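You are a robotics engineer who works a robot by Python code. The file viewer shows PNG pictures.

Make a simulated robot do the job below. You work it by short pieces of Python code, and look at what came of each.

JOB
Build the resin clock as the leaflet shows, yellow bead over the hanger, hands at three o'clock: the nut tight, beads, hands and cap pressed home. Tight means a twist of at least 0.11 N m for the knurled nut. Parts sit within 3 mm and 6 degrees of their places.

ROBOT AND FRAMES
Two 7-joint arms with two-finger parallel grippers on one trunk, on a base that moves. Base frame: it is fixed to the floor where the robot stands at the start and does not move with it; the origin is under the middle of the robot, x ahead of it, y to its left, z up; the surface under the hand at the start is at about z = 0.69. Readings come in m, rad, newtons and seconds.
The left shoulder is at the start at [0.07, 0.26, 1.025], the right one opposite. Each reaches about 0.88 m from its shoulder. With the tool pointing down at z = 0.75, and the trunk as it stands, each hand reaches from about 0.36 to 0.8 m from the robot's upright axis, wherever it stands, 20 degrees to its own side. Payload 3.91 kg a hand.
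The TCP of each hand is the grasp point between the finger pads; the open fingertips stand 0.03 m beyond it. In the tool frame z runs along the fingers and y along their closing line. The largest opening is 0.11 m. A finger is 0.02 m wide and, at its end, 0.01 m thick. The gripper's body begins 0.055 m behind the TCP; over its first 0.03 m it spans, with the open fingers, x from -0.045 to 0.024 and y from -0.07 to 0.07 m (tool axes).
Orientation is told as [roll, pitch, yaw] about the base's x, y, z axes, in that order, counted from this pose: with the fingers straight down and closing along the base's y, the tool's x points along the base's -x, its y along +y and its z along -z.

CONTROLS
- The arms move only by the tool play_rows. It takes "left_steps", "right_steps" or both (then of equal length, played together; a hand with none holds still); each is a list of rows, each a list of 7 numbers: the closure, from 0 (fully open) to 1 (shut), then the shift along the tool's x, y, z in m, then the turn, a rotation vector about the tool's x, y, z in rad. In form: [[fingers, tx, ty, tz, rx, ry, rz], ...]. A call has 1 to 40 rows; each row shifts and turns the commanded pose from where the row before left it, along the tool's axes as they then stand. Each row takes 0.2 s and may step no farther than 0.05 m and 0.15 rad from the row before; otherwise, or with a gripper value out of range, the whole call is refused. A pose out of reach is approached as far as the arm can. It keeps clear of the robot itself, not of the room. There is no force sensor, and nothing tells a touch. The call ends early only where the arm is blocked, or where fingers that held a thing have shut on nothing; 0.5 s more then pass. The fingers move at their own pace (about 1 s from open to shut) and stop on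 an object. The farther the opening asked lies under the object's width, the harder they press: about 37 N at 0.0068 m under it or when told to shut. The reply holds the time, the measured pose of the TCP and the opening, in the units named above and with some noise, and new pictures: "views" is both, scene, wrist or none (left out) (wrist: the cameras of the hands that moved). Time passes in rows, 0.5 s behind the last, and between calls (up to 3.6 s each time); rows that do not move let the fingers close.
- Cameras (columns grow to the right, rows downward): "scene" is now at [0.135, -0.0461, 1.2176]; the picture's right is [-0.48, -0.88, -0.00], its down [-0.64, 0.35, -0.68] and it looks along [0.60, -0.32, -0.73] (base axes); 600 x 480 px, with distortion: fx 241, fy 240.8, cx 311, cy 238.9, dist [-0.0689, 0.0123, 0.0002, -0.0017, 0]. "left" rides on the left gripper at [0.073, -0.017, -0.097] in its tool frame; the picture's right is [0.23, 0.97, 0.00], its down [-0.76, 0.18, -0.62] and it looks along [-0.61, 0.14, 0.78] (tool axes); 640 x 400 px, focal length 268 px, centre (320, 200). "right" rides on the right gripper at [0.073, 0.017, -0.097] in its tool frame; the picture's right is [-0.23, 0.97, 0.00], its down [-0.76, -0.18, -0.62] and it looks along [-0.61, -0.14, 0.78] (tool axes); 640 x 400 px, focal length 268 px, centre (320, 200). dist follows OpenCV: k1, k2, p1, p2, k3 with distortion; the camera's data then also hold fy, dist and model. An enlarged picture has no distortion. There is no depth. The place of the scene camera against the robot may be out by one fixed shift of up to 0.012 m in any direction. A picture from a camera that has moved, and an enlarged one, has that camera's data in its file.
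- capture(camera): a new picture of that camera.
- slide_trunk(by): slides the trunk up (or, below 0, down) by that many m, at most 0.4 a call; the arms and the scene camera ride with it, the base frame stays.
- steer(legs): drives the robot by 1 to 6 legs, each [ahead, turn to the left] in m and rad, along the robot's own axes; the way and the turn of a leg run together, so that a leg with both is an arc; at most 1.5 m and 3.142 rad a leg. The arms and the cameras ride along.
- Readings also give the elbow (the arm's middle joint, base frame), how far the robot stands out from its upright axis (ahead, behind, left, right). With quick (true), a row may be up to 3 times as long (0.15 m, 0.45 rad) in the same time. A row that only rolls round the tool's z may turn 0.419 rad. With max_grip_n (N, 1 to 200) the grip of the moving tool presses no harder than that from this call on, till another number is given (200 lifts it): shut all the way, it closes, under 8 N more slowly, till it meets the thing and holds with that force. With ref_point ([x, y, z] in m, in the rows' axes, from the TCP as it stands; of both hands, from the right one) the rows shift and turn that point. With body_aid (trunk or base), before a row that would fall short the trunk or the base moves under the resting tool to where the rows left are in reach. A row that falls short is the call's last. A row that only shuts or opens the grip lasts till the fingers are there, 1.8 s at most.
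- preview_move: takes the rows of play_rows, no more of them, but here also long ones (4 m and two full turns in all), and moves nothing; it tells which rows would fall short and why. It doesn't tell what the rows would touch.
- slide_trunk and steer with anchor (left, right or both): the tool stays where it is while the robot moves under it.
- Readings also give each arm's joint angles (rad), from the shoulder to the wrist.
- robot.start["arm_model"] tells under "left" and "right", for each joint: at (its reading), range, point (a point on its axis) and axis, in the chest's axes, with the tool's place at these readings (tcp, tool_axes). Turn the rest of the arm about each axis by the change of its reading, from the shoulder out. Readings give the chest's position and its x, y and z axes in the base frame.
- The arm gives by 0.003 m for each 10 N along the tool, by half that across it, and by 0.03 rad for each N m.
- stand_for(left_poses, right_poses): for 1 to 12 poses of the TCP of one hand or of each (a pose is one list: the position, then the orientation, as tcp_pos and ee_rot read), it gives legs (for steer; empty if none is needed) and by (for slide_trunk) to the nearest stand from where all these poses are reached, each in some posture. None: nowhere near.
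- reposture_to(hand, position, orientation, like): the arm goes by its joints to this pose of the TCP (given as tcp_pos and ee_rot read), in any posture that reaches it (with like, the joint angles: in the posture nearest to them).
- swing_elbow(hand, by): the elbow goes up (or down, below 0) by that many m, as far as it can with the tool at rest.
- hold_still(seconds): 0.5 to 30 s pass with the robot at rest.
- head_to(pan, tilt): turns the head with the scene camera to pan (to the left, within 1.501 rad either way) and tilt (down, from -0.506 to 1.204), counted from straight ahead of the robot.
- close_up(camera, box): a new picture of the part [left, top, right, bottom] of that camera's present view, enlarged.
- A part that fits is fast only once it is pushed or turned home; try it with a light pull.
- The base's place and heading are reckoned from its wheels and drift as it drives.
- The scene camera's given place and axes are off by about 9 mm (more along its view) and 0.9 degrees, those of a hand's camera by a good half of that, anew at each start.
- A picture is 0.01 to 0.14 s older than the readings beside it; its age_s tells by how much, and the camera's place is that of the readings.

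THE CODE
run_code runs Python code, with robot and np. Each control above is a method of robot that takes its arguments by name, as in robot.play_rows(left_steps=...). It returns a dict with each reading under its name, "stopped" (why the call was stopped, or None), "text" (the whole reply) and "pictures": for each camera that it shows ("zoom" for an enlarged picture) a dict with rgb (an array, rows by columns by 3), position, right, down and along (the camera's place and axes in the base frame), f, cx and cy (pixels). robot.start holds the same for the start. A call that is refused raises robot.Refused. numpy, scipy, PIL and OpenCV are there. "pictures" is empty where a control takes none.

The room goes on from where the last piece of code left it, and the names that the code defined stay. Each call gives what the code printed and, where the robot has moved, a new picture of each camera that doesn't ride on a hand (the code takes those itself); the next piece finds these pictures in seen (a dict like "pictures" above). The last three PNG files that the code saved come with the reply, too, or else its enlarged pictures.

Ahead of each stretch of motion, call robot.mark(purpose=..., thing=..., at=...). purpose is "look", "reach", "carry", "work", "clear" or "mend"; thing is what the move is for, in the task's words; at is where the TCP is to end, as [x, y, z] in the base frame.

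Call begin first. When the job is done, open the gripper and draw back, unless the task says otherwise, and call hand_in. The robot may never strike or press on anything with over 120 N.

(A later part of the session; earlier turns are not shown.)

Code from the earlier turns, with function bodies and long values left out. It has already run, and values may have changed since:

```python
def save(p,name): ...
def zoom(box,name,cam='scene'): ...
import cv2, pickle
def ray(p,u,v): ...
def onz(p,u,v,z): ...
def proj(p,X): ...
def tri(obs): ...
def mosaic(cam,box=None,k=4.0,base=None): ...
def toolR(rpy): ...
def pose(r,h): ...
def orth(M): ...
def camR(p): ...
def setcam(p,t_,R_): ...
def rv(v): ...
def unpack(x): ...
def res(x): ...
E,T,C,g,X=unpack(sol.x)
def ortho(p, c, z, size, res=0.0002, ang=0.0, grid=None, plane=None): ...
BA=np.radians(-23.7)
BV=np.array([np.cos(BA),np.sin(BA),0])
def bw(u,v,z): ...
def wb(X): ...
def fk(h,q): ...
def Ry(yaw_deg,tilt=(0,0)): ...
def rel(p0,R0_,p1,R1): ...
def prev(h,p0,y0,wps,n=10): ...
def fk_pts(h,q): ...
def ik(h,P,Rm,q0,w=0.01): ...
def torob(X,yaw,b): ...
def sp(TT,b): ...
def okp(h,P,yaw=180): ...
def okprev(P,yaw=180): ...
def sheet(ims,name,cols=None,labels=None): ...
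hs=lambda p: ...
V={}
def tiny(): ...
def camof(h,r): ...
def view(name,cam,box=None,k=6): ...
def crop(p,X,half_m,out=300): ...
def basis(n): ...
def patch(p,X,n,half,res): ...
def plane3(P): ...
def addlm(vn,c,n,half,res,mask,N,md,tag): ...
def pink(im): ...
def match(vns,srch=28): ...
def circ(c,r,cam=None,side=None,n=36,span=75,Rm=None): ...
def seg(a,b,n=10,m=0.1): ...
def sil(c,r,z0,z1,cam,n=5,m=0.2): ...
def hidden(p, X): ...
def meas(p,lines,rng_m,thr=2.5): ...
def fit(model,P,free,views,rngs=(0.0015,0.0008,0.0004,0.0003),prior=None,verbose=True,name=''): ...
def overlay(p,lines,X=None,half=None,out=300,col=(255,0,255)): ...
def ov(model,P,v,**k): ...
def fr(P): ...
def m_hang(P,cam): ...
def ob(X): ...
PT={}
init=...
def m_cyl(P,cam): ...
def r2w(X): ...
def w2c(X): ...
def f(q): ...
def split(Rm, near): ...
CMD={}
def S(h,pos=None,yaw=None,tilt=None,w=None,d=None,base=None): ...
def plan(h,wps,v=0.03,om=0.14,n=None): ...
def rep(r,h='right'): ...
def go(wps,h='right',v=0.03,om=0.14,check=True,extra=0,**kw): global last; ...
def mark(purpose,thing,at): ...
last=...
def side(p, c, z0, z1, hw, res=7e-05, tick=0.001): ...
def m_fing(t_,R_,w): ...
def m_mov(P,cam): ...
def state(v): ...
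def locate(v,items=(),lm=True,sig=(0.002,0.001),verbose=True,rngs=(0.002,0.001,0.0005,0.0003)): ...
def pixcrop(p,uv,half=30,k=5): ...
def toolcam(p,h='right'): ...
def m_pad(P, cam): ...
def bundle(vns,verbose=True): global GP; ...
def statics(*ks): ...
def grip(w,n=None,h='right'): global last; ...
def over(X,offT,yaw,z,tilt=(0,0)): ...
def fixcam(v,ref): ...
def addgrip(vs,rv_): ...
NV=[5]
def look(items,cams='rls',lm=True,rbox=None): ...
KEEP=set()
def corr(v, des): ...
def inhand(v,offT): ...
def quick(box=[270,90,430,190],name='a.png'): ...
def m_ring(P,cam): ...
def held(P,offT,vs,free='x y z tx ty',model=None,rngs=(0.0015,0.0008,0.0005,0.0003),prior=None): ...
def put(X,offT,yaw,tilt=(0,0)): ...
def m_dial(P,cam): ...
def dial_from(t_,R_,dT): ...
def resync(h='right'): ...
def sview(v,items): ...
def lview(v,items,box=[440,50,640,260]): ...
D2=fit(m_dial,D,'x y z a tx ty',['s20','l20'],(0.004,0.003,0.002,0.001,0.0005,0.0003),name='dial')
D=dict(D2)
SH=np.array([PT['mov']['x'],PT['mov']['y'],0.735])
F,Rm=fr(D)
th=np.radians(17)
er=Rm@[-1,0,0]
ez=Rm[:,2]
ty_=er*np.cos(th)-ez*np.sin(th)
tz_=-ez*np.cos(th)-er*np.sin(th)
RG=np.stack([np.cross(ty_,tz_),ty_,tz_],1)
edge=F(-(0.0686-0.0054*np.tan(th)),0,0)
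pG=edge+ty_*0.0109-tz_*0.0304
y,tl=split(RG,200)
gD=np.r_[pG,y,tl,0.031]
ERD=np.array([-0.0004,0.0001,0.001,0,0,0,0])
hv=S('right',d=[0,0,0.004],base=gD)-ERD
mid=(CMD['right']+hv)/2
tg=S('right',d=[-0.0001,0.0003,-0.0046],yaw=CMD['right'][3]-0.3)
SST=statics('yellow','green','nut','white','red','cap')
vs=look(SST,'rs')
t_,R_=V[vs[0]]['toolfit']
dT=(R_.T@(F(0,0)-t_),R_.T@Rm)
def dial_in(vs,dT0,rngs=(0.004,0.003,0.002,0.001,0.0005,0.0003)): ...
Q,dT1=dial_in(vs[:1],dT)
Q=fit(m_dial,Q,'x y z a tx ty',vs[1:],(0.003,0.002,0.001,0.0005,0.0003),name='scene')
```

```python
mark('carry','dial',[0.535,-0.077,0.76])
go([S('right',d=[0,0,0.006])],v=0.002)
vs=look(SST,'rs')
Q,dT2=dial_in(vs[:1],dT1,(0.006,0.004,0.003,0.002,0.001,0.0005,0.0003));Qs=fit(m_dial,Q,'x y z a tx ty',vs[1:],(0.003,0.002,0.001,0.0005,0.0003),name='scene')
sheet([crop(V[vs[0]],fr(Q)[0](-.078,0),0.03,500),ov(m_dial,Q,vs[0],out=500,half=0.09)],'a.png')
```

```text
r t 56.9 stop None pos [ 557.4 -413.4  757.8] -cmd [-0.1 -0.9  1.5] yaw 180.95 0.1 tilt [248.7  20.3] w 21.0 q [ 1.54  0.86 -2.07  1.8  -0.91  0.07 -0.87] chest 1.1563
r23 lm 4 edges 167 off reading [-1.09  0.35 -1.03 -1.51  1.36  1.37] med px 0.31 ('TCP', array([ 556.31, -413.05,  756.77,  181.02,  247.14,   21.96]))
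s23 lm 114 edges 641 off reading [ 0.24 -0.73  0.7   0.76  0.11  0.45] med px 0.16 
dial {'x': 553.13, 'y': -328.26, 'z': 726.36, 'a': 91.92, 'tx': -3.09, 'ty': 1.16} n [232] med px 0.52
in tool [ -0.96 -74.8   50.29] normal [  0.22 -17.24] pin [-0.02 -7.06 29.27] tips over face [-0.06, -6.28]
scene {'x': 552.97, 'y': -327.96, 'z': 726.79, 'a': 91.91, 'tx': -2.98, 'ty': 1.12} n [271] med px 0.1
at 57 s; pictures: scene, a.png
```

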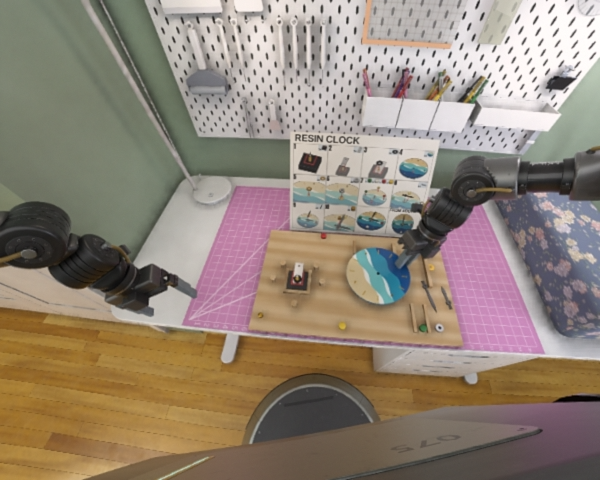

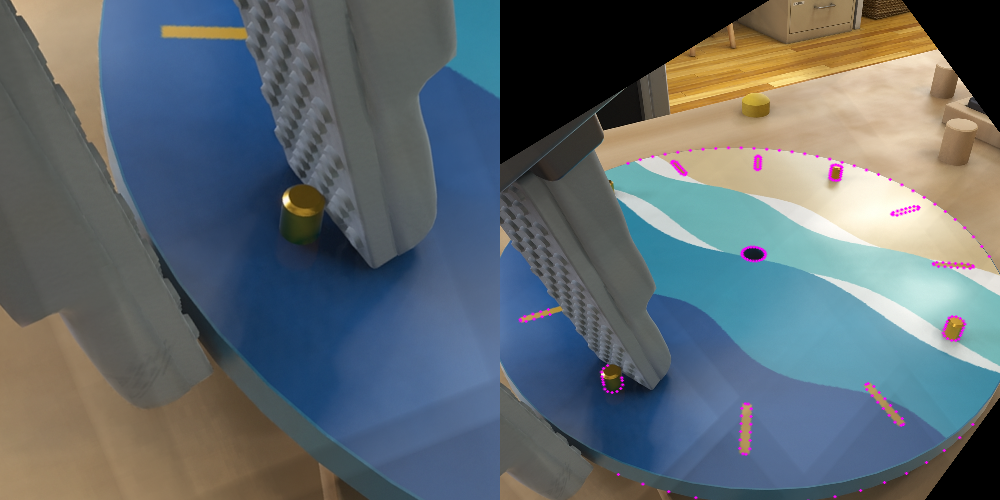

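```python
def tool_for(c,a_deg,dT_,tilt=(0,0),near=None):
    Rd=rv([tilt[0],tilt[1],0])@rv([0,0,np.radians(a_deg)]);R_=Rd@dT_[1].T;y,tl=split(R_,a_deg+90 if near is None else near);return np.r_[np.array(c,float)-R_@dT_[0],y,tl,0]
def go_dense(states,h='right',**kw):
    global last
    K=[CMD[h]]+list(states);rows=[[float(np.clip(1-b[6]/0.11,0,1))]+[float(x) for x in rel(a[:3],Ry(a[3],a[4:6]),b[:3],Ry(b[3],b[4:6]))] for a,b in zip(K,K[1:])]
    t=robot.preview_move(**{h+'_steps':rows})['text']
    if 'short' in t: raise Exception(t)
    last=robot.play_rows(**{h+'_steps':rows},**kw);CMD[h]=states[-1].copy();rep(last,h)
A12=np.degrees(PT['mov']['a'])-0.1
Qc=dial_from(CMD['right'][:3],Ry(CMD['right'][3],CMD['right'][4:6]),dT2);k0=np.array([Qc['x'],Qc['y'],Qc['z'],np.degrees(Qc['a']),Qc['tx'],Qc['ty']]);k1=np.array([SH[0],SH[1],0.7665,A12,0,0])
ss=lambda x:(lambda u:u*u*(3-2*u))(np.clip(x,0,1))
sts=[]
for s in np.linspace(0,1,27)[1:]:
    k=k0+(k1-k0)*ss((s-0.06)/0.88);k[2]=k0[2]+(0.7705-k0[2])*ss(s/0.5)-0.004*ss((s-0.85)/0.15);k[4:]=k0[4:]*(1-ss(s/0.5));sts.append(tool_for(k[:3],k[3],dT2,k[4:]))
go_dense(sts)
vs=look(SST,'rls')
Q,dT3=dial_in(vs[:1],dT2);Qs=fit(m_dial,Q,'x y z a tx ty',vs[1:],(0.003,0.002,0.001,0.0005,0.0003),name='left+scene');print(SH*1000,(state(vs[0])-CMD['right'])*1000)
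sheet([overlay(v,m_dial(Q,V[v]['position']),X=SH+[0,0,.02],half=(0.1,0.07),out=600) for v in vs],'a.png')
```

```text
r t 62.5 stop None pos [531.4 -76.3 794.4] -cmd [-0.6 -0.4  2. ] yaw 65.55 0.11 tilt [-126.3 -277.6] w 21.0 q [ 1.65 -0.28 -2.08  1.99 -1.31 -0.32  2.52] chest 1.1554
r24 lm 21 edges 90 off reading [-0.38 -0.3  -0.39  0.4   0.04 -0.34] med px 0.51 ('TCP', array([ 531.02,  -76.6 ,  794.01,   65.52, -125.96, -277.55]))
l24 lm 6 edges 226 off reading [-0.06 -0.03 -0.12 -0.6   1.21 -1.66] med px 0.38 
s24 lm 68 edges 302 off reading [ 0.35 -0.48 -0.9   0.59  0.12  0.5 ] med px 0.13 
dial {'x': 610.44, 'y': -110.82, 'z': 768.48, 'a': -23.19, 'tx': 0.62, 'ty': -0.58} n [231] med px 0.54
in tool [ -1.75 -74.82  50.3 ] normal [  0.78 -17.19] pin [-0.16 -7.07 29.36] tips over face [0.02, -6.18]
left+scene {'x': 610.5, 'y': -110.89, 'z': 768.48, 'a': -23.22, 'tx': 0.65, 'ty': -0.63} n [142, 108] med px 0.25
[ 610.81717785 -111.04751239  735.        ] [-0.93799488 -0.71480414  1.64547107 90.72228466  2.77056845 -5.4970098   0.        ]
at 63 s; pictures: scene, a.png
```

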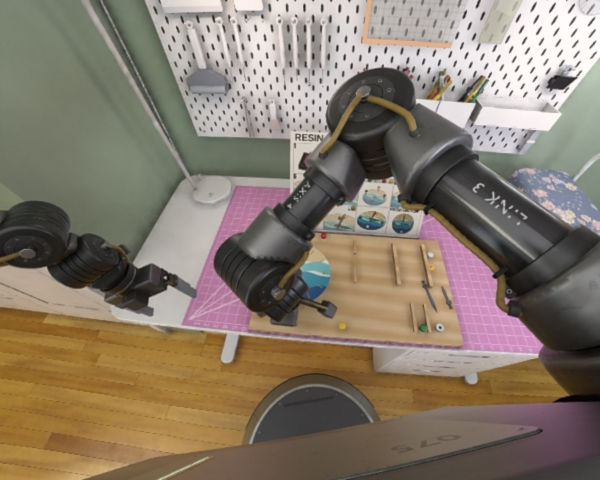

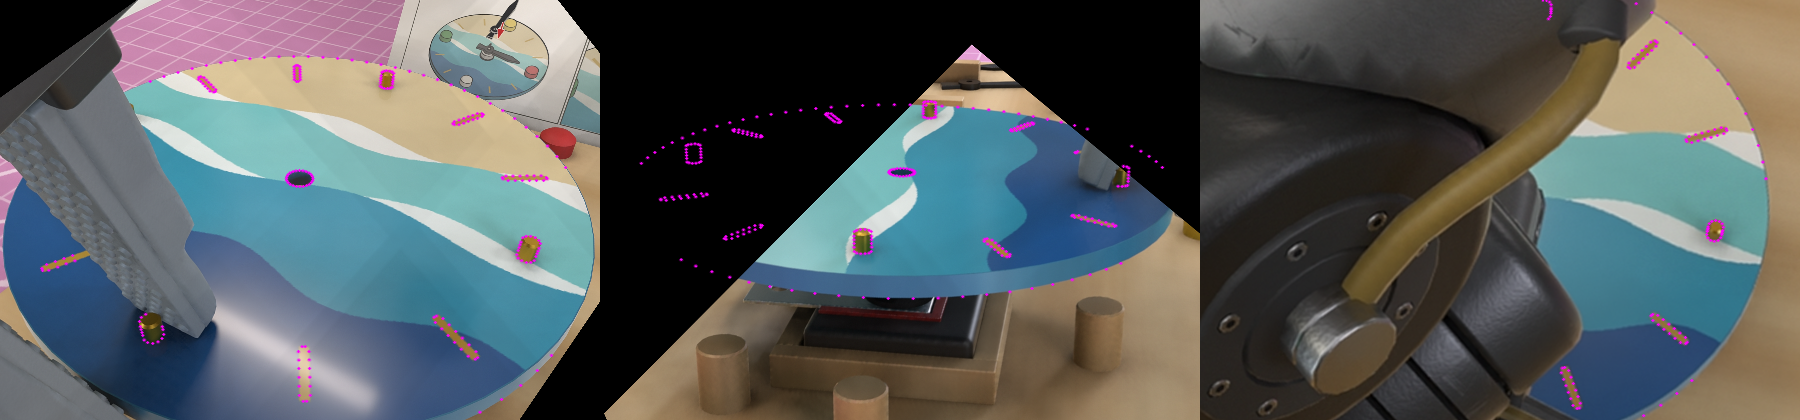

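```python
des=tool_for([SH[0],SH[1],0.7485],A12,dT3);e=state(vs[0])-CMD['right'];e[4:6]*=0.5
tg=des-e
go([S('right',d=[0,0,0.012],base=tg),S('right',d=[0,0,0.003],base=tg),tg],v=[0.004,0.004,0.002])
vs=look(SST,'rl')
Q,dT3=dial_in(vs,dT3);print(SH*1000,(state(vs[0])-CMD['right'])*1000)
def m_shaft(P,cam):
    c=[P['x'],P['y']];L=[]
    for r_,z0,z1 in ((.00397,.734,.739),(.0027,.7425,.7458),(.00188,.7472,.7505),(.00125,.752,.7555)):
        if z0>P.get('zmin',0): L+=sil(c,r_,z0,z1,cam,6,0.1)
    return L
M=fit(m_shaft,dict(x=SH[0],y=SH[1],zmin=.75),'x y',vs,(0.001,0.0005,0.0003),name='shaft')
sheet([overlay(v,m_dial(Q,V[v]['position'])+m_shaft(M,V[v]['position']),X=SH+[0,0,.014],half=0.014,out=400) for v in vs],'a.png')
```

```text
r t 64.1 stop None pos [531.9 -75.3 772.9] -cmd [-1.1 -0.4  0.1] yaw 65.02 0.11 tilt [-137.3 -265.9] w 21.0 q [ 1.6  -0.29 -2.11  1.94 -1.3  -0.34  2.49] chest 1.1554
r25 lm 20 edges 86 off reading [-0.   -0.55  0.73 -1.15 -1.67  1.44] med px 0.49 ('TCP', array([ 531.9 ,  -75.85,  773.63,   65.1 , -138.06, -267.75]))
l25 lm 6 edges 171 off reading [ 0.31 -0.14 -0.04 -0.22  2.18 -2.46] med px 0.35 
dial {'x': 610.55, 'y': -111.09, 'z': 748.11, 'a': -23.73, 'tx': 0.14, 'ty': 0.08} n [212, 159] med px 0.55
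in tool [ -1.62 -74.74  49.9 ] normal [  0.8  -17.37] pin [-0.04 -7.05 28.75] tips over face [-0.54, -6.81]
[ 610.81717785 -111.04751239  735.        ] [ -1.09086627  -0.91033202   0.81954598 197.75741959   2.7356471   -4.42946409   0.        ]
shaft {'x': 610.84, 'y': -111.04} n [12, 12] med px 0.31
at 64 s; pictures: scene, a.png
```

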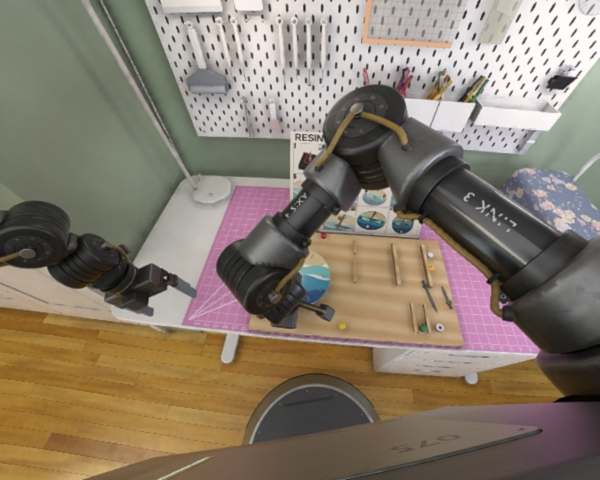

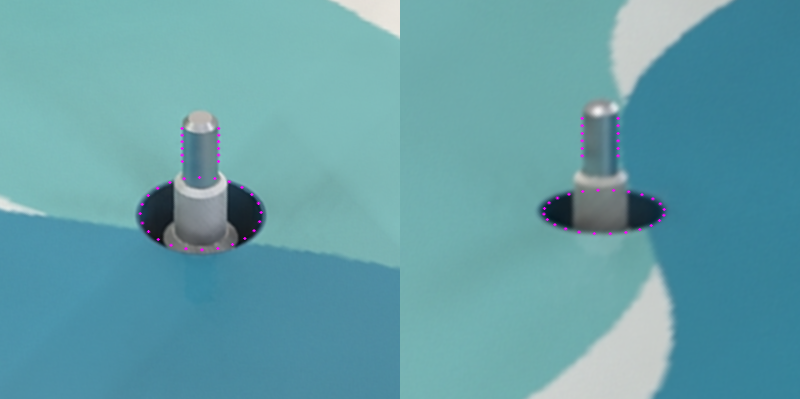

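```python
tg=S('right',d=[0.00015,0,-0.0156])
go([S('right',d=[0.00015,0,-0.005]),tg],v=[0.002,0.0025])
vs=look(SST,'rl')
Q,dT4=dial_in(vs,dT3);print(SH*1000,(state(vs[0])-CMD['right'])*1000)
M=fit(m_shaft,dict(x=SH[0],y=SH[1]),'x y',vs,(0.001,0.0005,0.0003),name='shaft')
sheet([overlay(v,m_dial(Q,V[v]['position'])+m_shaft(M,V[v]['position']),X=SH+[0,0,.0],half=(0.09,0.05),out=700) for v in vs],'a.png')
```

```text
r t 65.9 stop None pos [531.7 -76.5 758.7] -cmd [-1.4 -1.6  1.5] yaw 65.02 0.11 tilt [-137.3 -265.9] w 21.0 q [ 1.57 -0.3  -2.13  1.91 -1.28 -0.37  2.48] chest 1.1554
r26 lm 17 edges 105 off reading [ 0.49  1.06  0.13 -3.77 -0.1   0.71] med px 0.74 ('TCP', array([ 532.19,  -75.44,  758.83,   65.09, -140.8 , -266.12]))
l26 lm 6 edges 143 off reading [-0.86 -0.45  1.28  3.98 -1.35 -0.47] med px 0.39 
dial {'x': 610.41, 'y': -110.8, 'z': 733.54, 'a': -23.68, 'tx': 0.26, 'ty': -0.11} n [180, 193] med px 0.51
in tool [ -1.47 -74.49  49.56] normal [  1.16 -17.23] pin [ 0.23 -6.76 28.58] tips over face [-0.63, -6.86]
[ 610.81717785 -111.04751239  735.        ] [ -0.94646454  -0.50679505   1.61521592 182.3765467   -0.00321834  -2.79844222   0.        ]
shaft {'x': 610.79, 'y': -111.04} n [48, 47] med px 0.44
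at 66 s; pictures: scene, a.png
```

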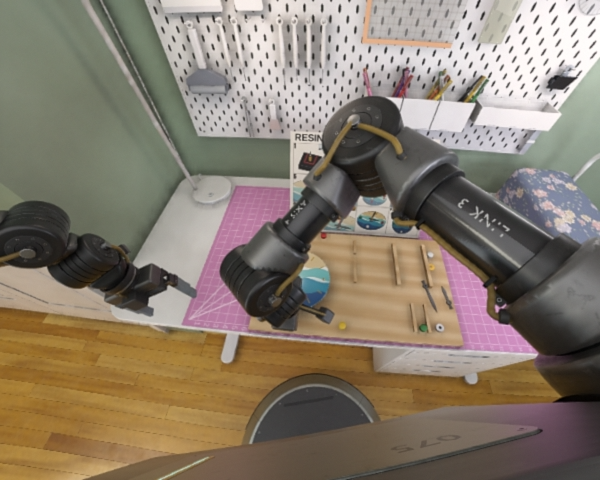

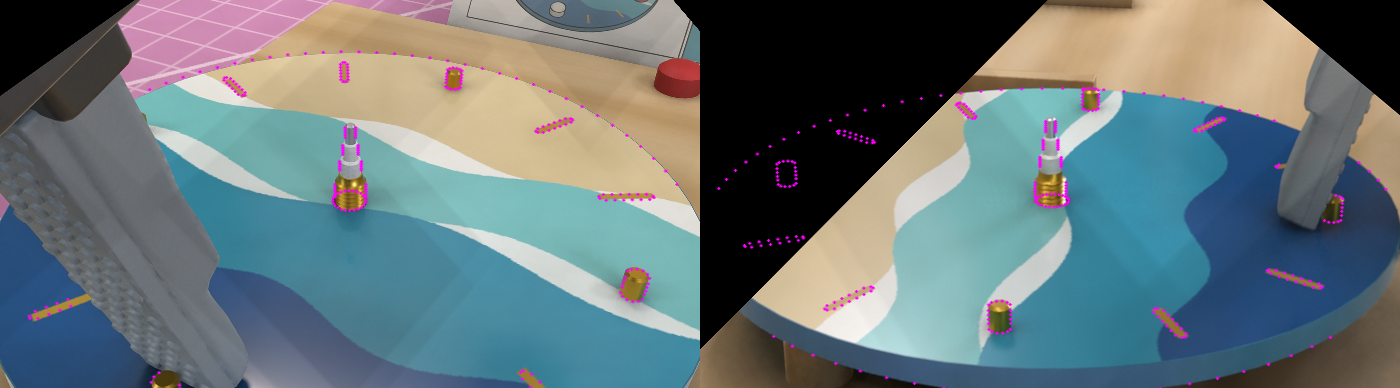

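```python
mark('clear','dial',CMD['right'])
go([S('right',d=[0,0,-0.0007],w=0.034)],v=0.001,extra=1)
def m_rail(P,cam):
    L=[]
    for (u0,v0,u1,v1) in ((P['u0'],P['v0'],P['u0'],P['v1']),(P['u1'],P['v0'],P['u1'],P['v1']),(P['u0'],P['v0'],P['u1'],P['v0']),(P['u0'],P['v1'],P['u1'],P['v1'])):
        L.append(seg(bw(u0*1e3,v0*1e3,P['z']),bw(u1*1e3,v1*1e3,P['z']),20 if u0==u1 else 5,0.05 if u0==u1 else 0.2))
    return L
RL=fit(m_rail,dict(u0=.2035,u1=.2135,v0=-.006,v1=.133,z=.7187),'u0 u1 v0 v1 z',['s0','r0','s1','l1'],(0.003,0.002,0.001,0.0006),name='long rail')
RS1=fit(m_rail,dict(u0=.143,u1=.151,v0=-.131,v1=-.057,z=.7127),'u0 u1 v0 v1 z',['s0','r0','s1','r1','l0'],(0.003,0.002,0.001,0.0006),name='short 1')
RS2=fit(m_rail,dict(u0=.179,u1=.187,v0=-.131,v1=-.057,z=.7127),'u0 u1 v0 v1 z',['s0','r0','s1','r1','l0'],(0.003,0.002,0.001,0.0006),name='short 2')
for k in init: print(k,wb([PT[k]['x'],PT[k]['y'],PT[k]['z']]))
ims=[]
for v in ('r0','s1'):
    im=ortho(V[v],bw(200,-10,0),0.7127 if v=='s1' else 0.7187,(0.16,0.30),0.0004,BA,0.02)
    for R__ in (RL,RS1,RS2):
        for X in np.concatenate(m_rail(R__,None)): u,v_,_=wb(X);cv2.circle(im,(int(200+(u-200)/0.4),int(375-(v_+10)/0.4)),1,(255,0,255),-1)
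    ims.append(im)
sheet(ims,'a.png')
```

```text
r t 66.9 stop None pos [531.5 -75.8 756.4] -cmd [-1.6 -0.9 -0.1] yaw 65.15 0.25 tilt [-139.4 -267.1] w 33.9 q [ 1.56 -0.3  -2.13  1.91 -1.28 -0.37  2.47] chest 1.1554
long rail {'u0': 202.84, 'u1': 216.7, 'v0': -7.99, 'v1': 131.67, 'z': 718.27} n [43, 45, 45, 28] med px 0.26
short 1 {'u0': 142.79, 'u1': 155.36, 'v0': -132.82, 'v1': -58.16, 'z': 712.37} n [45, 30, 46, 46, 37] med px 0.21
short 2 {'u0': 179.03, 'u1': 190.36, 'v0': -132.89, 'v1': -58.3, 'z': 712.25} n [41, 37, 41, 41, 40] med px 0.18
green [ 172.4 -121.4  712.6]
yellow [ -32.3 -129.9  712.6]
white [232.1 101.4 712.5]
red [-95.4 146.8 712.8]
nut [ 214.8 -118.6  711.7]
cap [-242.6 -120.5  712.5]
brass [228.1  61.6 705.8]
rubber [-224.   103.4  706.7]
at 67 s; pictures: scene, a.png
```

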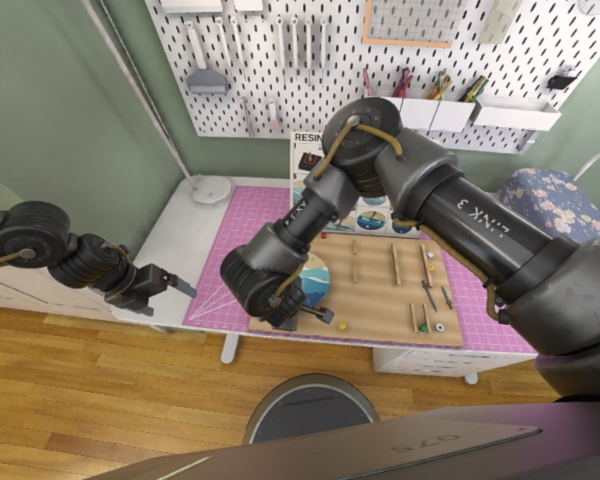

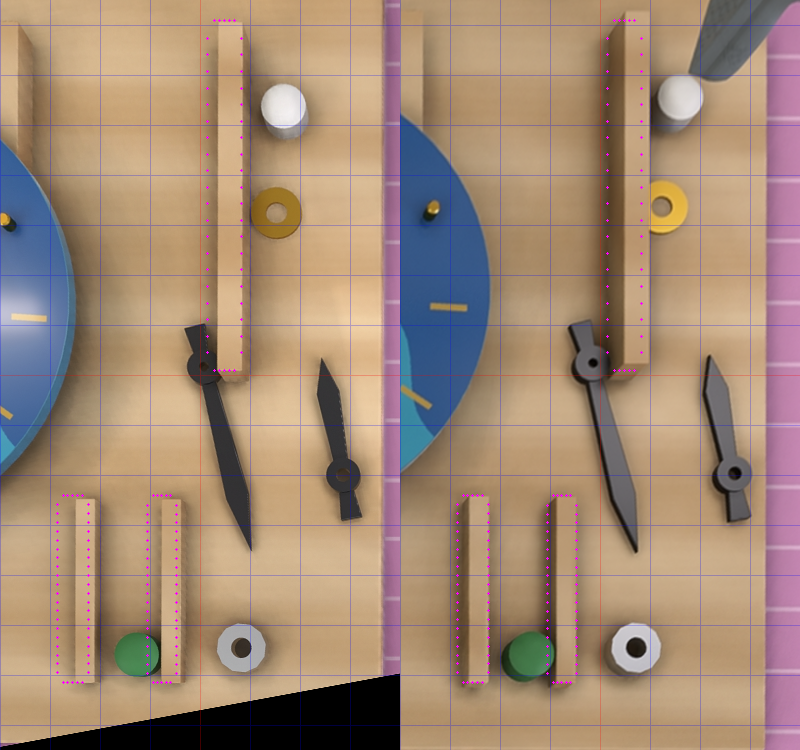

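```python
Y90=np.degrees(BA)+90-0.15
gB=S('right',bw(231.3,61.6,0.7353),Y90,[0,0],0.029)
up=S('right',d=[-0.003,0.001,0.02]);mid=(up+gB)/2;mid[2]=0.79;mid[:2]-=BV[:2]*0.02
hv=S('right',d=[0,0,0.002],base=gB)
mark('reach','brass washer',gB)
go([up,mid,S('right',d=[0,0.004,0.026],base=hv),S('right',d=[0,0,0.006],base=hv),hv],v=[0.01,0.038,0.032,0.008,0.004])
vs=look([(m_cyl,PT['white']),(m_cyl,PT['brass']),(m_cyl,PT['nut']),(m_cyl,PT['green'])],'r');print((state(vs[0])-gB)*1000)
SS=[(m_cyl,PT[k]) for k in ('yellow','red','cap')]
sview('s%d'%NV[0],SS+[(m_cyl,PT['green'])]);lview('l%d'%NV[0],SS+[(m_shaft,M)],[420,30,640,260])
va=['s%d'%NV[0],'l%d'%NV[0]];KEEP|=set(va)
DD=fit(m_dial,Q,'x y z a tx ty',va,(0.003,0.002,0.001,0.0005,0.0003),name='dial');M=fit(m_shaft,M,'x y',va,(0.001,0.0005,0.0003),name='shaft')
sheet([crop(V[vs[0]],bw(228,62,0.706),0.04,500),crop(V[va[1]],SH,(0.1,0.0714),700)],'a.png')
```

```text
r t 71.0 stop None pos [ 525.8 -499.4  738.9] -cmd [-1.   0.2  1.6] yaw 66.29 0.14 tilt [-3.8 -3.8] w 30.9 q [ 1.56  0.95 -2.14  1.82 -1.   -0.15  1.06] chest 1.1529
r27 lm 4 edges 101 off reading [-0.69 -0.01 -0.33  0.21  4.38  1.07] med px 0.53 ('TCP', array([ 525.11, -499.41,  738.57,   66.35,   -3.63,    0.6 ]))
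[ -1.70874508   0.16191495   3.26890942 203.15755468  -3.63324659   0.59958457   0.        ]
s27 lm 100 edges 210 off reading [-0.02 -0.79 -3.1   0.82 -0.15  0.49] med px 0.1 
l27 lm 16 edges 142 off reading [-0.61  0.29  0.33 -0.35  0.28 -0.71] med px 0.3 
dial {'x': 610.32, 'y': -110.82, 'z': 732.19, 'a': -23.73, 'tx': 0.01, 'ty': -0.1} n [292, 218] med px 0.2
shaft {'x': 610.78, 'y': -111.22} n [45, 48] med px 0.4
at 71 s; pictures: scene, a.png
```

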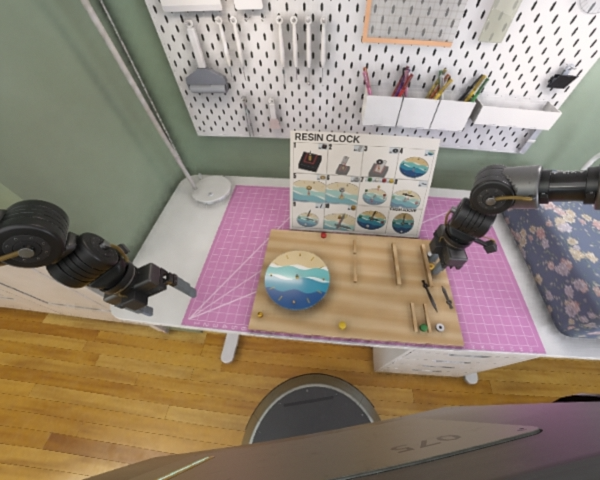

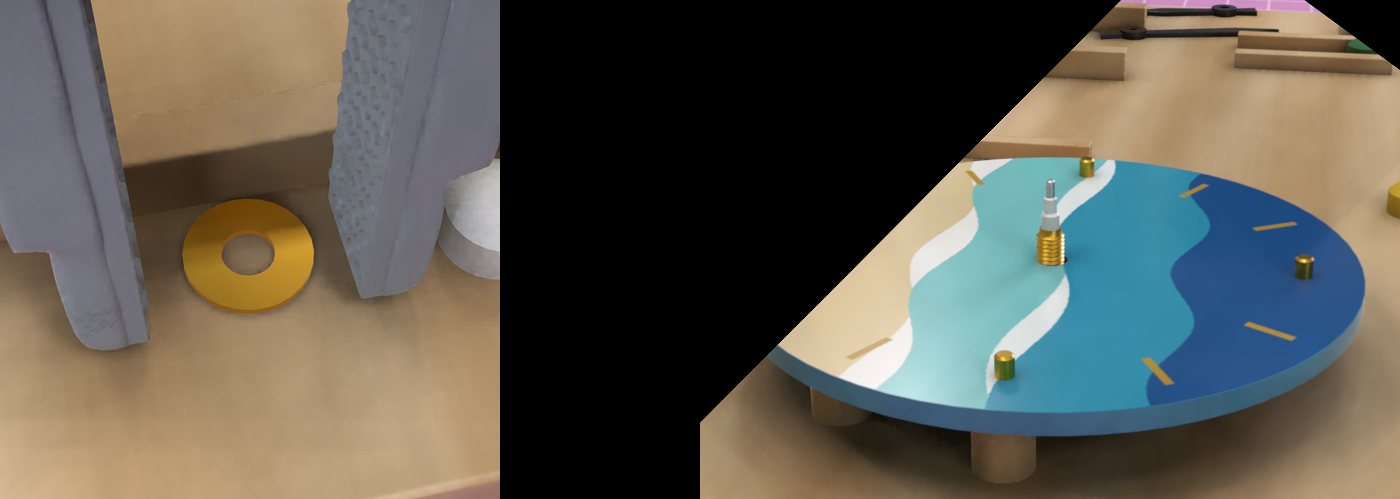

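```python
SH=np.array([M['x'],M['y'],0.735])
B_=dict(PT['brass']);B_['h']=0.001;B_=fit(m_ring,B_,'x y r ri h',vs,(0.0008,0.0005,0.0003),name='brass')
tg=S('right',d=[0.0012,-0.0003,0]);tg[2]=0.7326
go([tg],v=0.002)
grip(0.0195,4)
vs=look([(m_cyl,PT['white']),(m_cyl,PT['nut']),(m_cyl,PT['green'])],'r')
P=fit(m_ring,B_,'x y',vs,(0.003,0.002,0.001,0.0005,0.0003),name='brass');t_,R_=V[vs[0]]['toolfit'];bT=R_.T@(np.array([P['x'],P['y'],P['z']])-t_);print(bT*1000)
sheet([ov(m_ring,P,vs[0],out=500,half=0.022)],'a.png')
```

```text
brass {'x': 528.1, 'y': -496.65, 'r': 10.49, 'ri': 4.31, 'h': 1.22} n [83] med px 0.11
r t 71.8 stop None pos [ 527.9 -499.8  735.4] -cmd [-0.1  0.1  2.8] yaw 66.18 0.03 tilt [-3.8 -3.8] w 30.9 q [ 1.55  0.95 -2.14  1.8  -1.   -0.14  1.05] chest 1.153
r t 72.8 stop None pos [ 528.3 -500.   734.8] -cmd [ 0.3 -0.1  2.2] yaw 66.12 -0.03 tilt [-1.3 -0.5] w 19.6 q [ 1.55  0.94 -2.14  1.8  -1.   -0.14  1.05] chest 1.1528
r28 lm 2 edges 38 off reading [ -0.52   0.73  -1.31   2.36 -11.53  -4.96] med px 0.33 ('TCP', array([ 527.78, -499.27,  733.49,   65.83,    1.01,  -12.04]))
brass {'x': 529.31, 'y': -496.11} n [61] med px 0.42
[-3.34817043  0.18324333 27.74321699]
at 73 s; pictures: scene, a.png
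```

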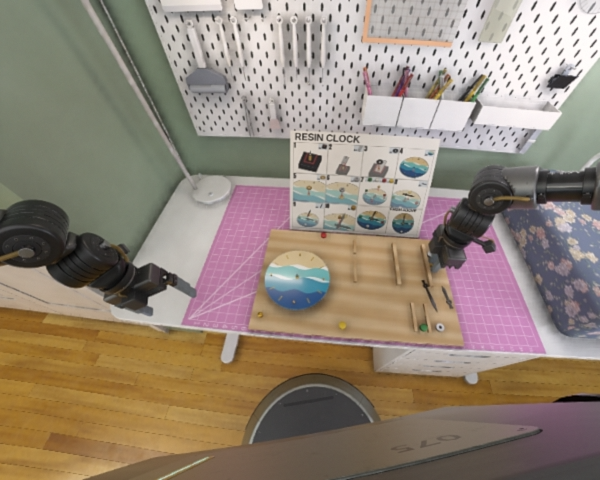

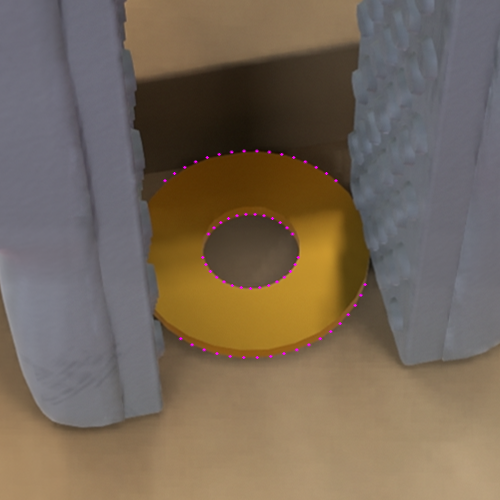

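```python
c_=E['right'][0];bT=c_+(bT-c_)*(0.0294-c_[2])/(bT[2]-c_[2]);print(bT*1000)
mark('carry','brass washer',[SH[0],SH[1],0.763])
go([S('right',d=[0,0,0.010])],v=0.004)
def toolview(name='rt',box=[255,105,385,185]):
    view(name,'right',box);p=V[name];p['toolfit']=p['tool'];p['grip']=(*p['tool'],p['width']);return [name]
vs=toolview();Q,o=held(B_,bT,vs,prior={'z':0.0003})
sheet([ov(m_ring,Q,vs[0],out=500,half=0.022)],'a.png')
```

```text
[-4.40711079 -0.02225839 29.4       ]
r t 73.9 stop None pos [ 527.9 -500.1  743.7] -cmd [-0.1 -0.2  1.1] yaw 66.12 -0.03 tilt [-1.3 -0.5] w 19.6 q [ 1.57  0.96 -2.13  1.82 -1.02 -0.13  1.06] chest 1.1529
held {'x': 529.91, 'y': -495.92, 'z': 714.47, 'tx': 6.03, 'ty': -4.21} n [44] med px 0.37
in tool [-4.66 -0.12 29.22]
at 74 s; pictures: scene, a.png
```

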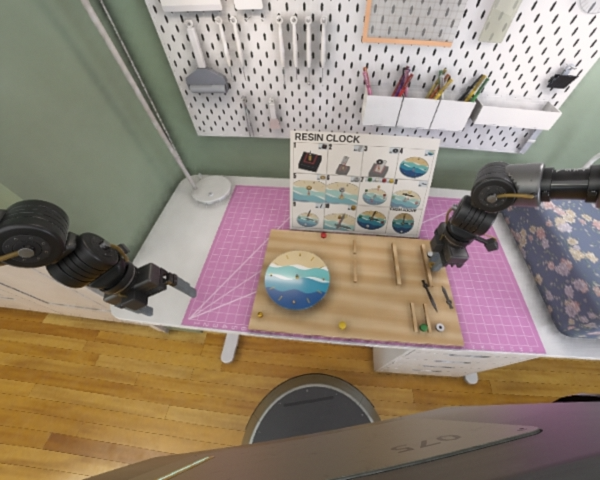

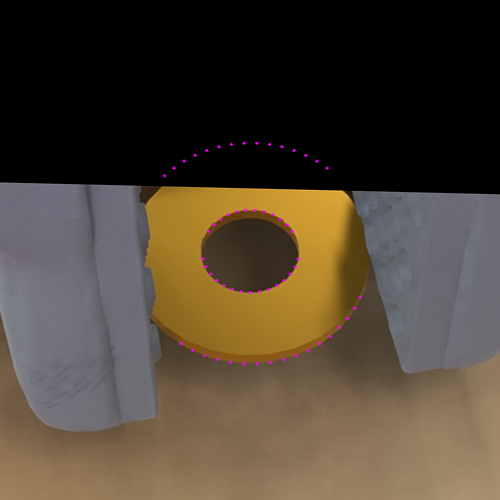

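```python
def toolview(name='rt',box=[250,120,390,220]):
    view(name,'right',box);p=V[name];p['toolfit']=p['tool'];p['grip']=(*p['tool'],p['width']);return [name]
ERR=np.array([0.0003,0,0.0013,0,0,0,0])
tg=put([SH[0],SH[1],0.7605],bT,Y90)-ERR
up=S('right',d=[0,0.001,0.014]);mid=(up+tg)/2;mid[2]=0.795
go([up,mid,S('right',d=[-0.002,-0.01,0.004],base=tg),tg],v=[0.01,0.036,0.034,0.004])
def SD(*ks): return [(m_dial,DD),(m_shaft,M)]+[(m_cyl,PT[k]) for k in ks]
vs=look(SD('yellow','cap','red'),'rl');Q,o=held(B_,bT,vs);print((np.array([Q['x'],Q['y']])-SH[:2])*1000,(state(vs[0])-CMD['right'])[:3]*1000)
sheet([overlay(v,m_ring(Q,V[v]['position'])+m_shaft(M,V[v]['position']),X=SH+[0,0,0.018],half=0.022,out=450) for v in vs],'a.png')
```

```text
r t 77.5 stop None pos [ 607.4 -114.   790.7] -cmd [-1.3  1.2  2.1] yaw 66.12 -0.03 tilt [-1.4  1.7] w 19.6 q [ 1.56  0.02 -1.92  1.66 -1.22 -0.04  1.88] chest 1.1542
r29 lm 12 edges 324 off reading [ 0.29 -1.62  0.14  1.72 -0.67  1.89] med px 0.72 ('TCP', array([ 607.69, -115.62,  790.84,   66.23,    0.29,    1.06]))
l29 lm 6 edges 303 off reading [-0.39  0.17  0.3   0.27  0.41 -1.19] med px 0.31 
held {'x': 609.38, 'y': -111.68, 'z': 761.6, 'tx': -0.13, 'ty': -0.11} n [60, 61] med px 0.18
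in tool [-4.29  0.02 29.24]
[-1.40338021 -0.45975741] [-0.98260796 -0.37868274  2.23747561]
at 78 s; pictures: scene, a.png
```

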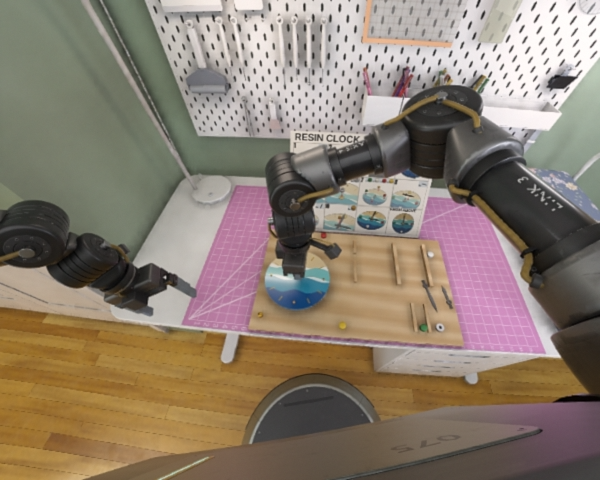

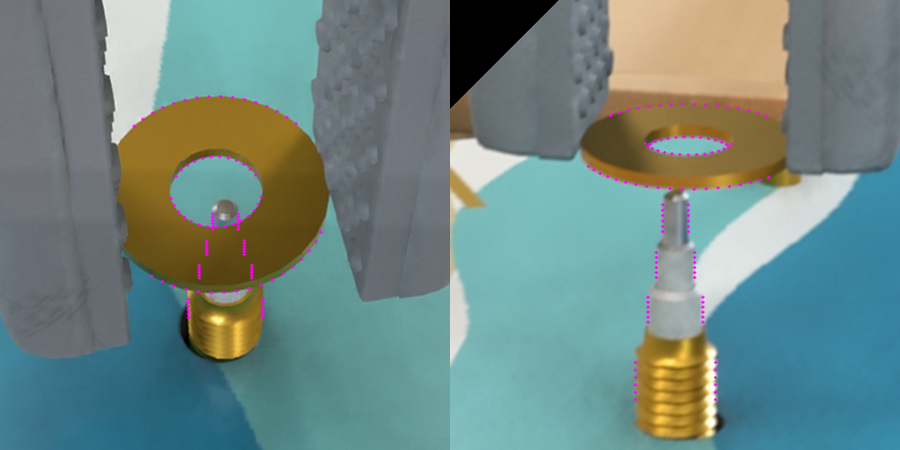

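```python
bT=o
tg=put([SH[0],SH[1],0.7432],bT,Y90)-np.array([-0.0002,-0.0001,0.0013,0,0,0,0])
go([S('right',d=[0,0,0.011],base=tg),S('right',d=[0,0,0.003],base=tg),tg],v=[0.004,0.004,0.002])
vs=look(SD('yellow','cap','red'),'rl');Q,o=held(B_,bT,vs);print((np.array([Q['x'],Q['y']])-SH[:2])*1000,(state(vs[0])-CMD['right'])[:3]*1000)
sheet([overlay(v,m_ring(Q,V[v]['position'])+m_shaft(M,V[v]['position']),X=SH+[0,0,0.01],half=0.018,out=400) for v in vs],'a.png')
```

```text
r t 79.1 stop None pos [ 610.5 -116.   773.6] -cmd [ 1.2 -1.   2.5] yaw 66.12 -0.03 tilt [-0.5  1.3] w 19.6 q [ 1.54  0.01 -1.95  1.64 -1.19 -0.05  1.86] chest 1.1481
r30 lm 6 edges 323 off reading [-1.67  0.65 -0.28  0.88 -0.62  1.59] med px 0.7 ('TCP', array([ 608.83, -115.35,  773.32,   66.21,    0.37,    0.7 ]))
l30 lm 6 edges 286 off reading [-0.58  0.45  0.01 -0.07  0.18 -0.78] med px 0.28 
held {'x': 610.54, 'y': -111.42, 'z': 744.09, 'tx': 0.01, 'ty': 0.05} n [58, 55] med px 0.21
in tool [-4.28 -0.   29.23]
[-0.24357071 -0.20792016] [-0.43429998 -0.30831646  2.18129587]
at 79 s; pictures: scene, a.png
```

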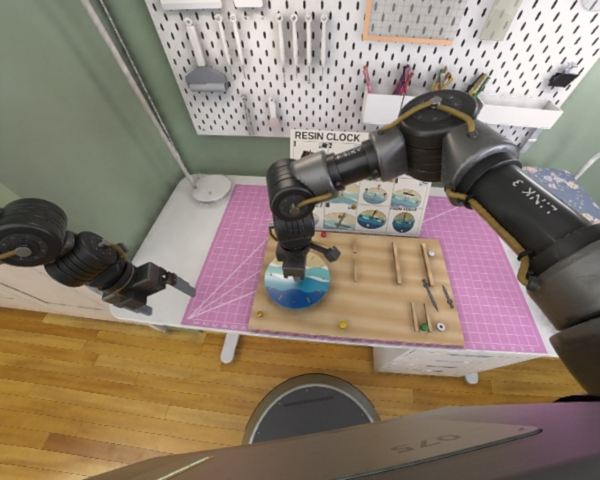

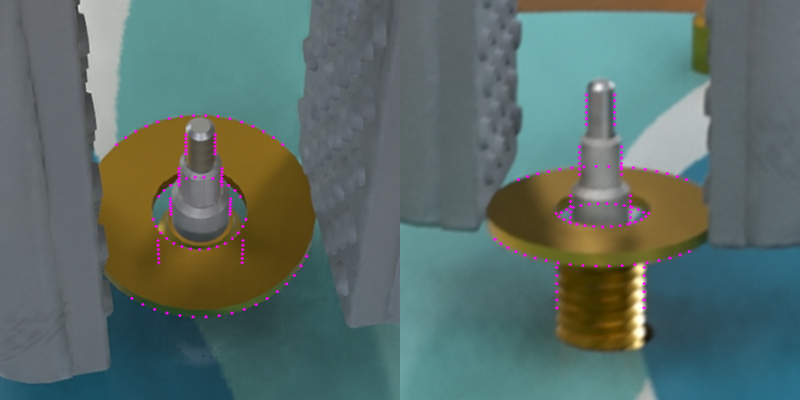

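```python
def sinit(v):
    p=V[v];g=V['s2']['given'];V[v]=setcam(p,p['given'][0]+V['s2']['position']-g[0],camR(V['s2'])@g[1].T@p['given'][1])
def sview(v,items,box=[215,215,495,360]):
    view(v,'scene',box);sinit(v);V[v]['grip']=V['r%d'%NV[0]]['grip'];locate(v,items)
def look(items,cams='rls',lm=True,rbox=None,sig=(0.002,0.001)):
    NV[0]+=1;n=NV[0];out=[]
    for k in [k for k in V if k[0] in 'rls' and k[1:].isdigit() and 3<int(k[1:])<n-8 and k not in KEEP]: del V[k]
    view(f'r{n}','right',rbox);locate(f'r{n}',items,lm=lm,sig=sig);out.append(f'r{n}')
    if 'l' in cams: lview(f'l{n}',items,[430,30,640,240]);out.append(f'l{n}')
    if 's' in cams: sview(f's{n}',items);out.append(f's{n}')
    return out
tg=S('right',d=[0.0001,0.0001,0]);tg[2]=0.7618
go([tg],v=0.002)
mark('clear','brass washer',tg)
grip(0.030)
vs=look(SD('yellow','cap','red'),'rl');print(last['left_tcp_pos'])
Q=dict(B_);Q.update(x=SH[0],y=SH[1],z=0.7334,tx=0,ty=0);Q=fit(m_ring,Q,'x y z tx ty',vs,name='brass')
sheet([crop(V[v],SH+[0,0,0.005],0.022,450) for v in vs],'a.png')
```

```text
r t 80.4 stop None pos [ 608.4 -115.4  763.4] -cmd [-1.  -0.5  1.6] yaw 66.12 -0.03 tilt [-1.3 -0.5] w 19.7 q [ 1.52  0.01 -1.96  1.63 -1.18 -0.07  1.85] chest 1.1482
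r t 81.0 stop None pos [ 608.6 -116.3  763. ] -cmd [-0.8 -1.4  1.2] yaw 66.12 -0.03 tilt [-0.5  1.3] w 30.3 q [ 1.52  0.01 -1.96  1.63 -1.18 -0.07  1.85] chest 1.1482
r31 lm 5 edges 319 off reading [-0.27 -0.48  0.5   0.04 -0.26  2.27] med px 0.9 ('TCP', array([ 608.33, -116.78,  763.5 ,   66.25,   -0.47,    1.06]))
l31 lm 8 edges 314 off reading [-0.09  0.21  0.08 -0.25  1.5  -1.4 ] med px 0.32 
[0.6217, 0.2048, 0.8008]
brass {'x': 610.59, 'y': -111.19, 'z': 733.64, 'tx': -1.99, 'ty': 2.68} n [77, 51] med px 0.43
at 81 s; pictures: scene, a.png
```

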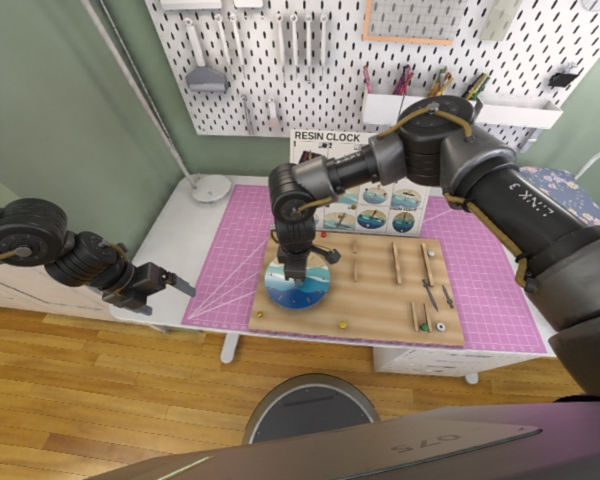

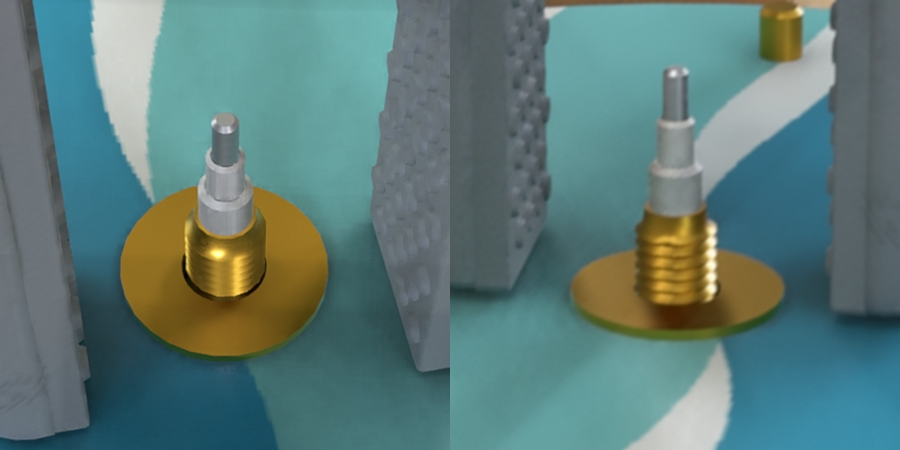

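```python
def m_nut(P,cam):
    F,Rm=fr(P);L=[circ(F(0,0),P['ri'],Rm=Rm,n=24)] if P.get('hole',1) else []
    for k in range(12):
        t=k*np.pi/6;n=np.array([np.cos(t),np.sin(t)]);e=np.array([-n[1],n[0]])*P['r']*np.tan(np.pi/12);c=n*P['r']
        L.append(seg(F(*(c-e)),F(*(c+e)),5,0.15))
    return L
best=None
for a in (0,10,20):
    P=fit(m_nut,dict(PT['nut'],a=np.radians(a),r=.0097),'x y a r',['s0','r0','s1','r1'],(0.0006,0.0004,0.0003),name='nut')
NT=P;yN=np.degrees(NT['a'])+30*round((250-np.degrees(NT['a']))/30);print(yN)
gN=S('right',[NT['x'],NT['y'],0.7368],yN,[0,0],0.030)
up=S('right',d=[0,0,0.028]);hv=S('right',d=[0,0,0.002],base=gN);mid=up*0.5+hv*0.5;mid[2]=0.785;pre=S('right',d=[0.008,0.010,0.016],base=hv,yaw=yN-6)
mark('reach','nut',gN)
go([up,mid,pre,S('right',d=[0,0,0.005],base=hv),hv],v=[0.012,0.036,0.034,0.007,0.003],om=0.145)
NEAR=lambda *ks:[(m_cyl,PT[k]) for k in ks]
vs=look([(m_nut,NT)]+NEAR('green','yellow','white'),'r',sig=(0.001,0.0004));print((state(vs[0])-gN)*1000)
sheet([ov(m_nut,NT,vs[0],half=0.035,out=500)],'a.png')
```

```text
nut {'x': 368.45, 'y': -411.99, 'a': 0.13, 'r': 9.73} n [84, 84, 84, 84] med px 0.13
nut {'x': 368.46, 'y': -411.99, 'a': 0.49, 'r': 9.74} n [84, 84, 84, 84] med px 0.13
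nut {'x': 368.45, 'y': -411.99, 'a': 29.65, 'r': 9.74} n [84, 84, 84, 84] med px 0.12
239.6481330069914
r t 88.3 stop None pos [ 367.2 -412.3  738.9] -cmd [-1.3 -0.3  0.1] yaw 239.85 0.2 tilt [-2.1  2.4] w 30.3 q [ 1.4   1.03 -2.17  2.39 -1.08 -0.58 -1.56] chest 1.1566
r32 lm 10 edges 137 off reading [-0.58 -0.05  0.24 -0.08 -0.54 -0.08] med px 0.43 ('TCP', array([ 366.62, -412.35,  739.14,  239.85,   -2.17,    1.83]))
[ -1.83241236  -0.36235968   2.33963428 197.64435221  -2.17390312   1.83297825   0.        ]
at 88 s; pictures: scene, a.png
```

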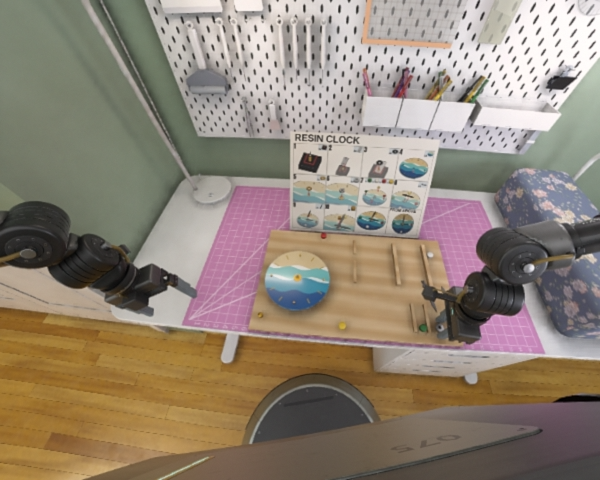

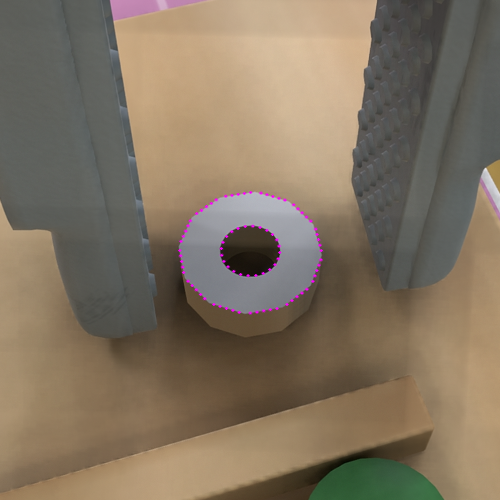

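```python
tg=S('right',d=[0.0014,0.0003,-0.0027],yaw=yN-0.1)
go([tg],v=0.002)
grip(0.0,14)
vs=look(NEAR('green','yellow','white'),'r',sig=(0.001,0.0004))
P=fit(m_nut,NT,'x y a',vs,(0.002,0.001,0.0005,0.0003),name='nut');t_,R_=V[vs[0]]['toolfit'];nT=R_.T@(np.array([P['x'],P['y'],P['z']])-t_);print(nT*1000)
Y0=332
tg=put([SH[0],SH[1],0.7665],nT,Y0)-ERR
up=S('right',d=[0.004,0.004,0.016]);mid=(up+tg)/2;mid[2]=0.792
mark('carry','nut',[SH[0],SH[1],0.771])
go([up,mid,S('right',d=[-0.006,-0.008,0.004],base=tg,yaw=Y0-3),tg],v=[0.008,0.036,0.034,0.004])
vs=look(SD('yellow','cap','red'),'rls')
def nutfit(vs,free='x y z a tx ty'):
    Q,o=held(dict(NT,a=np.radians(state(vs[0])[3]),hole=0),nT,vs,free,model=m_nut);print('off axis',((np.array([Q['x'],Q['y']])-SH[:2])*1000).round(2),'err',((state(vs[0])-CMD['right'])[:4]*[1e3,1e3,1e3,1]).round(2),'turn in grip',round(np.degrees(Q['a'])-state(vs[0])[3],2));return Q,o
Q,o=nutfit(vs)
sheet([overlay(v,m_nut(Q,V[v]['position'])+m_shaft(M,V[v]['position']),X=SH+[0,0,0.018],half=0.025,out=400) for v in vs],'a.png')
```

```text
r t 89.0 stop None pos [ 369.2 -411.5  735.3] -cmd [-0.7  0.2 -0.8] yaw 239.85 0.3 tilt [-0.4  1.4] w 30.3 q [ 1.4   1.03 -2.17  2.38 -1.07 -0.58 -1.57] chest 1.1566
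r t 90.8 stop None pos [ 369.5 -412.   736.7] -cmd [-0.4 -0.3  0.6] yaw 239.85 0.3 tilt [-2.1  2.4] w 18.5 q [ 1.4   1.03 -2.17  2.38 -1.07 -0.58 -1.57] chest 1.1566
r33 lm 7 edges 53 off reading [-1.09 -0.4  -0.63 -0.43 -0.1   1.07] med px 0.29 ('TCP', array([ 368.41, -412.4 ,  736.07,  239.91,   -2.53,    2.27]))
nut {'x': 368.49, 'y': -412.29, 'a': 30.2} n [61] med px 0.32
[ 0.20900851  0.03058875 24.35620402]
r t 95.5 stop None pos [ 611.4 -111.5  790.9] -cmd [ 0.8 -0.2  1.3] yaw 332.04 0.04 tilt [ 3.1 -0.5] w 18.5 q [ 1.59 -0.   -1.97  1.66 -1.17 -0.02 -2.75] chest 1.1551
r34 lm 19 edges 225 off reading [-1.1  -0.34  0.47 -5.48 -1.59 -0.4 ] med px 0.63 ('TCP', array([ 610.3 , -111.84,  791.37,  332.02,   -2.36,   -2.12]))
l34 lm 8 edges 313 off reading [-0.26  0.3   0.06 -0.46  0.52 -1.21] med px 0.3 
s34 lm 106 edges 301 off reading [-0.18  0.06 -0.59 -0.11 -0.37  0.13] med px 0.21 
held {'x': 609.83, 'y': -111.49, 'z': 767.68, 'a': 332.05, 'tx': 0.37, 'ty': 0.92} n [36, 9, 29] med px 0.23
in tool [ 0.65  0.11 23.69]
off axis [-0.95 -0.28] err [-0.35 -0.5   1.82  0.02] turn in grip 0.04
at 95 s; pictures: scene, a.png
```

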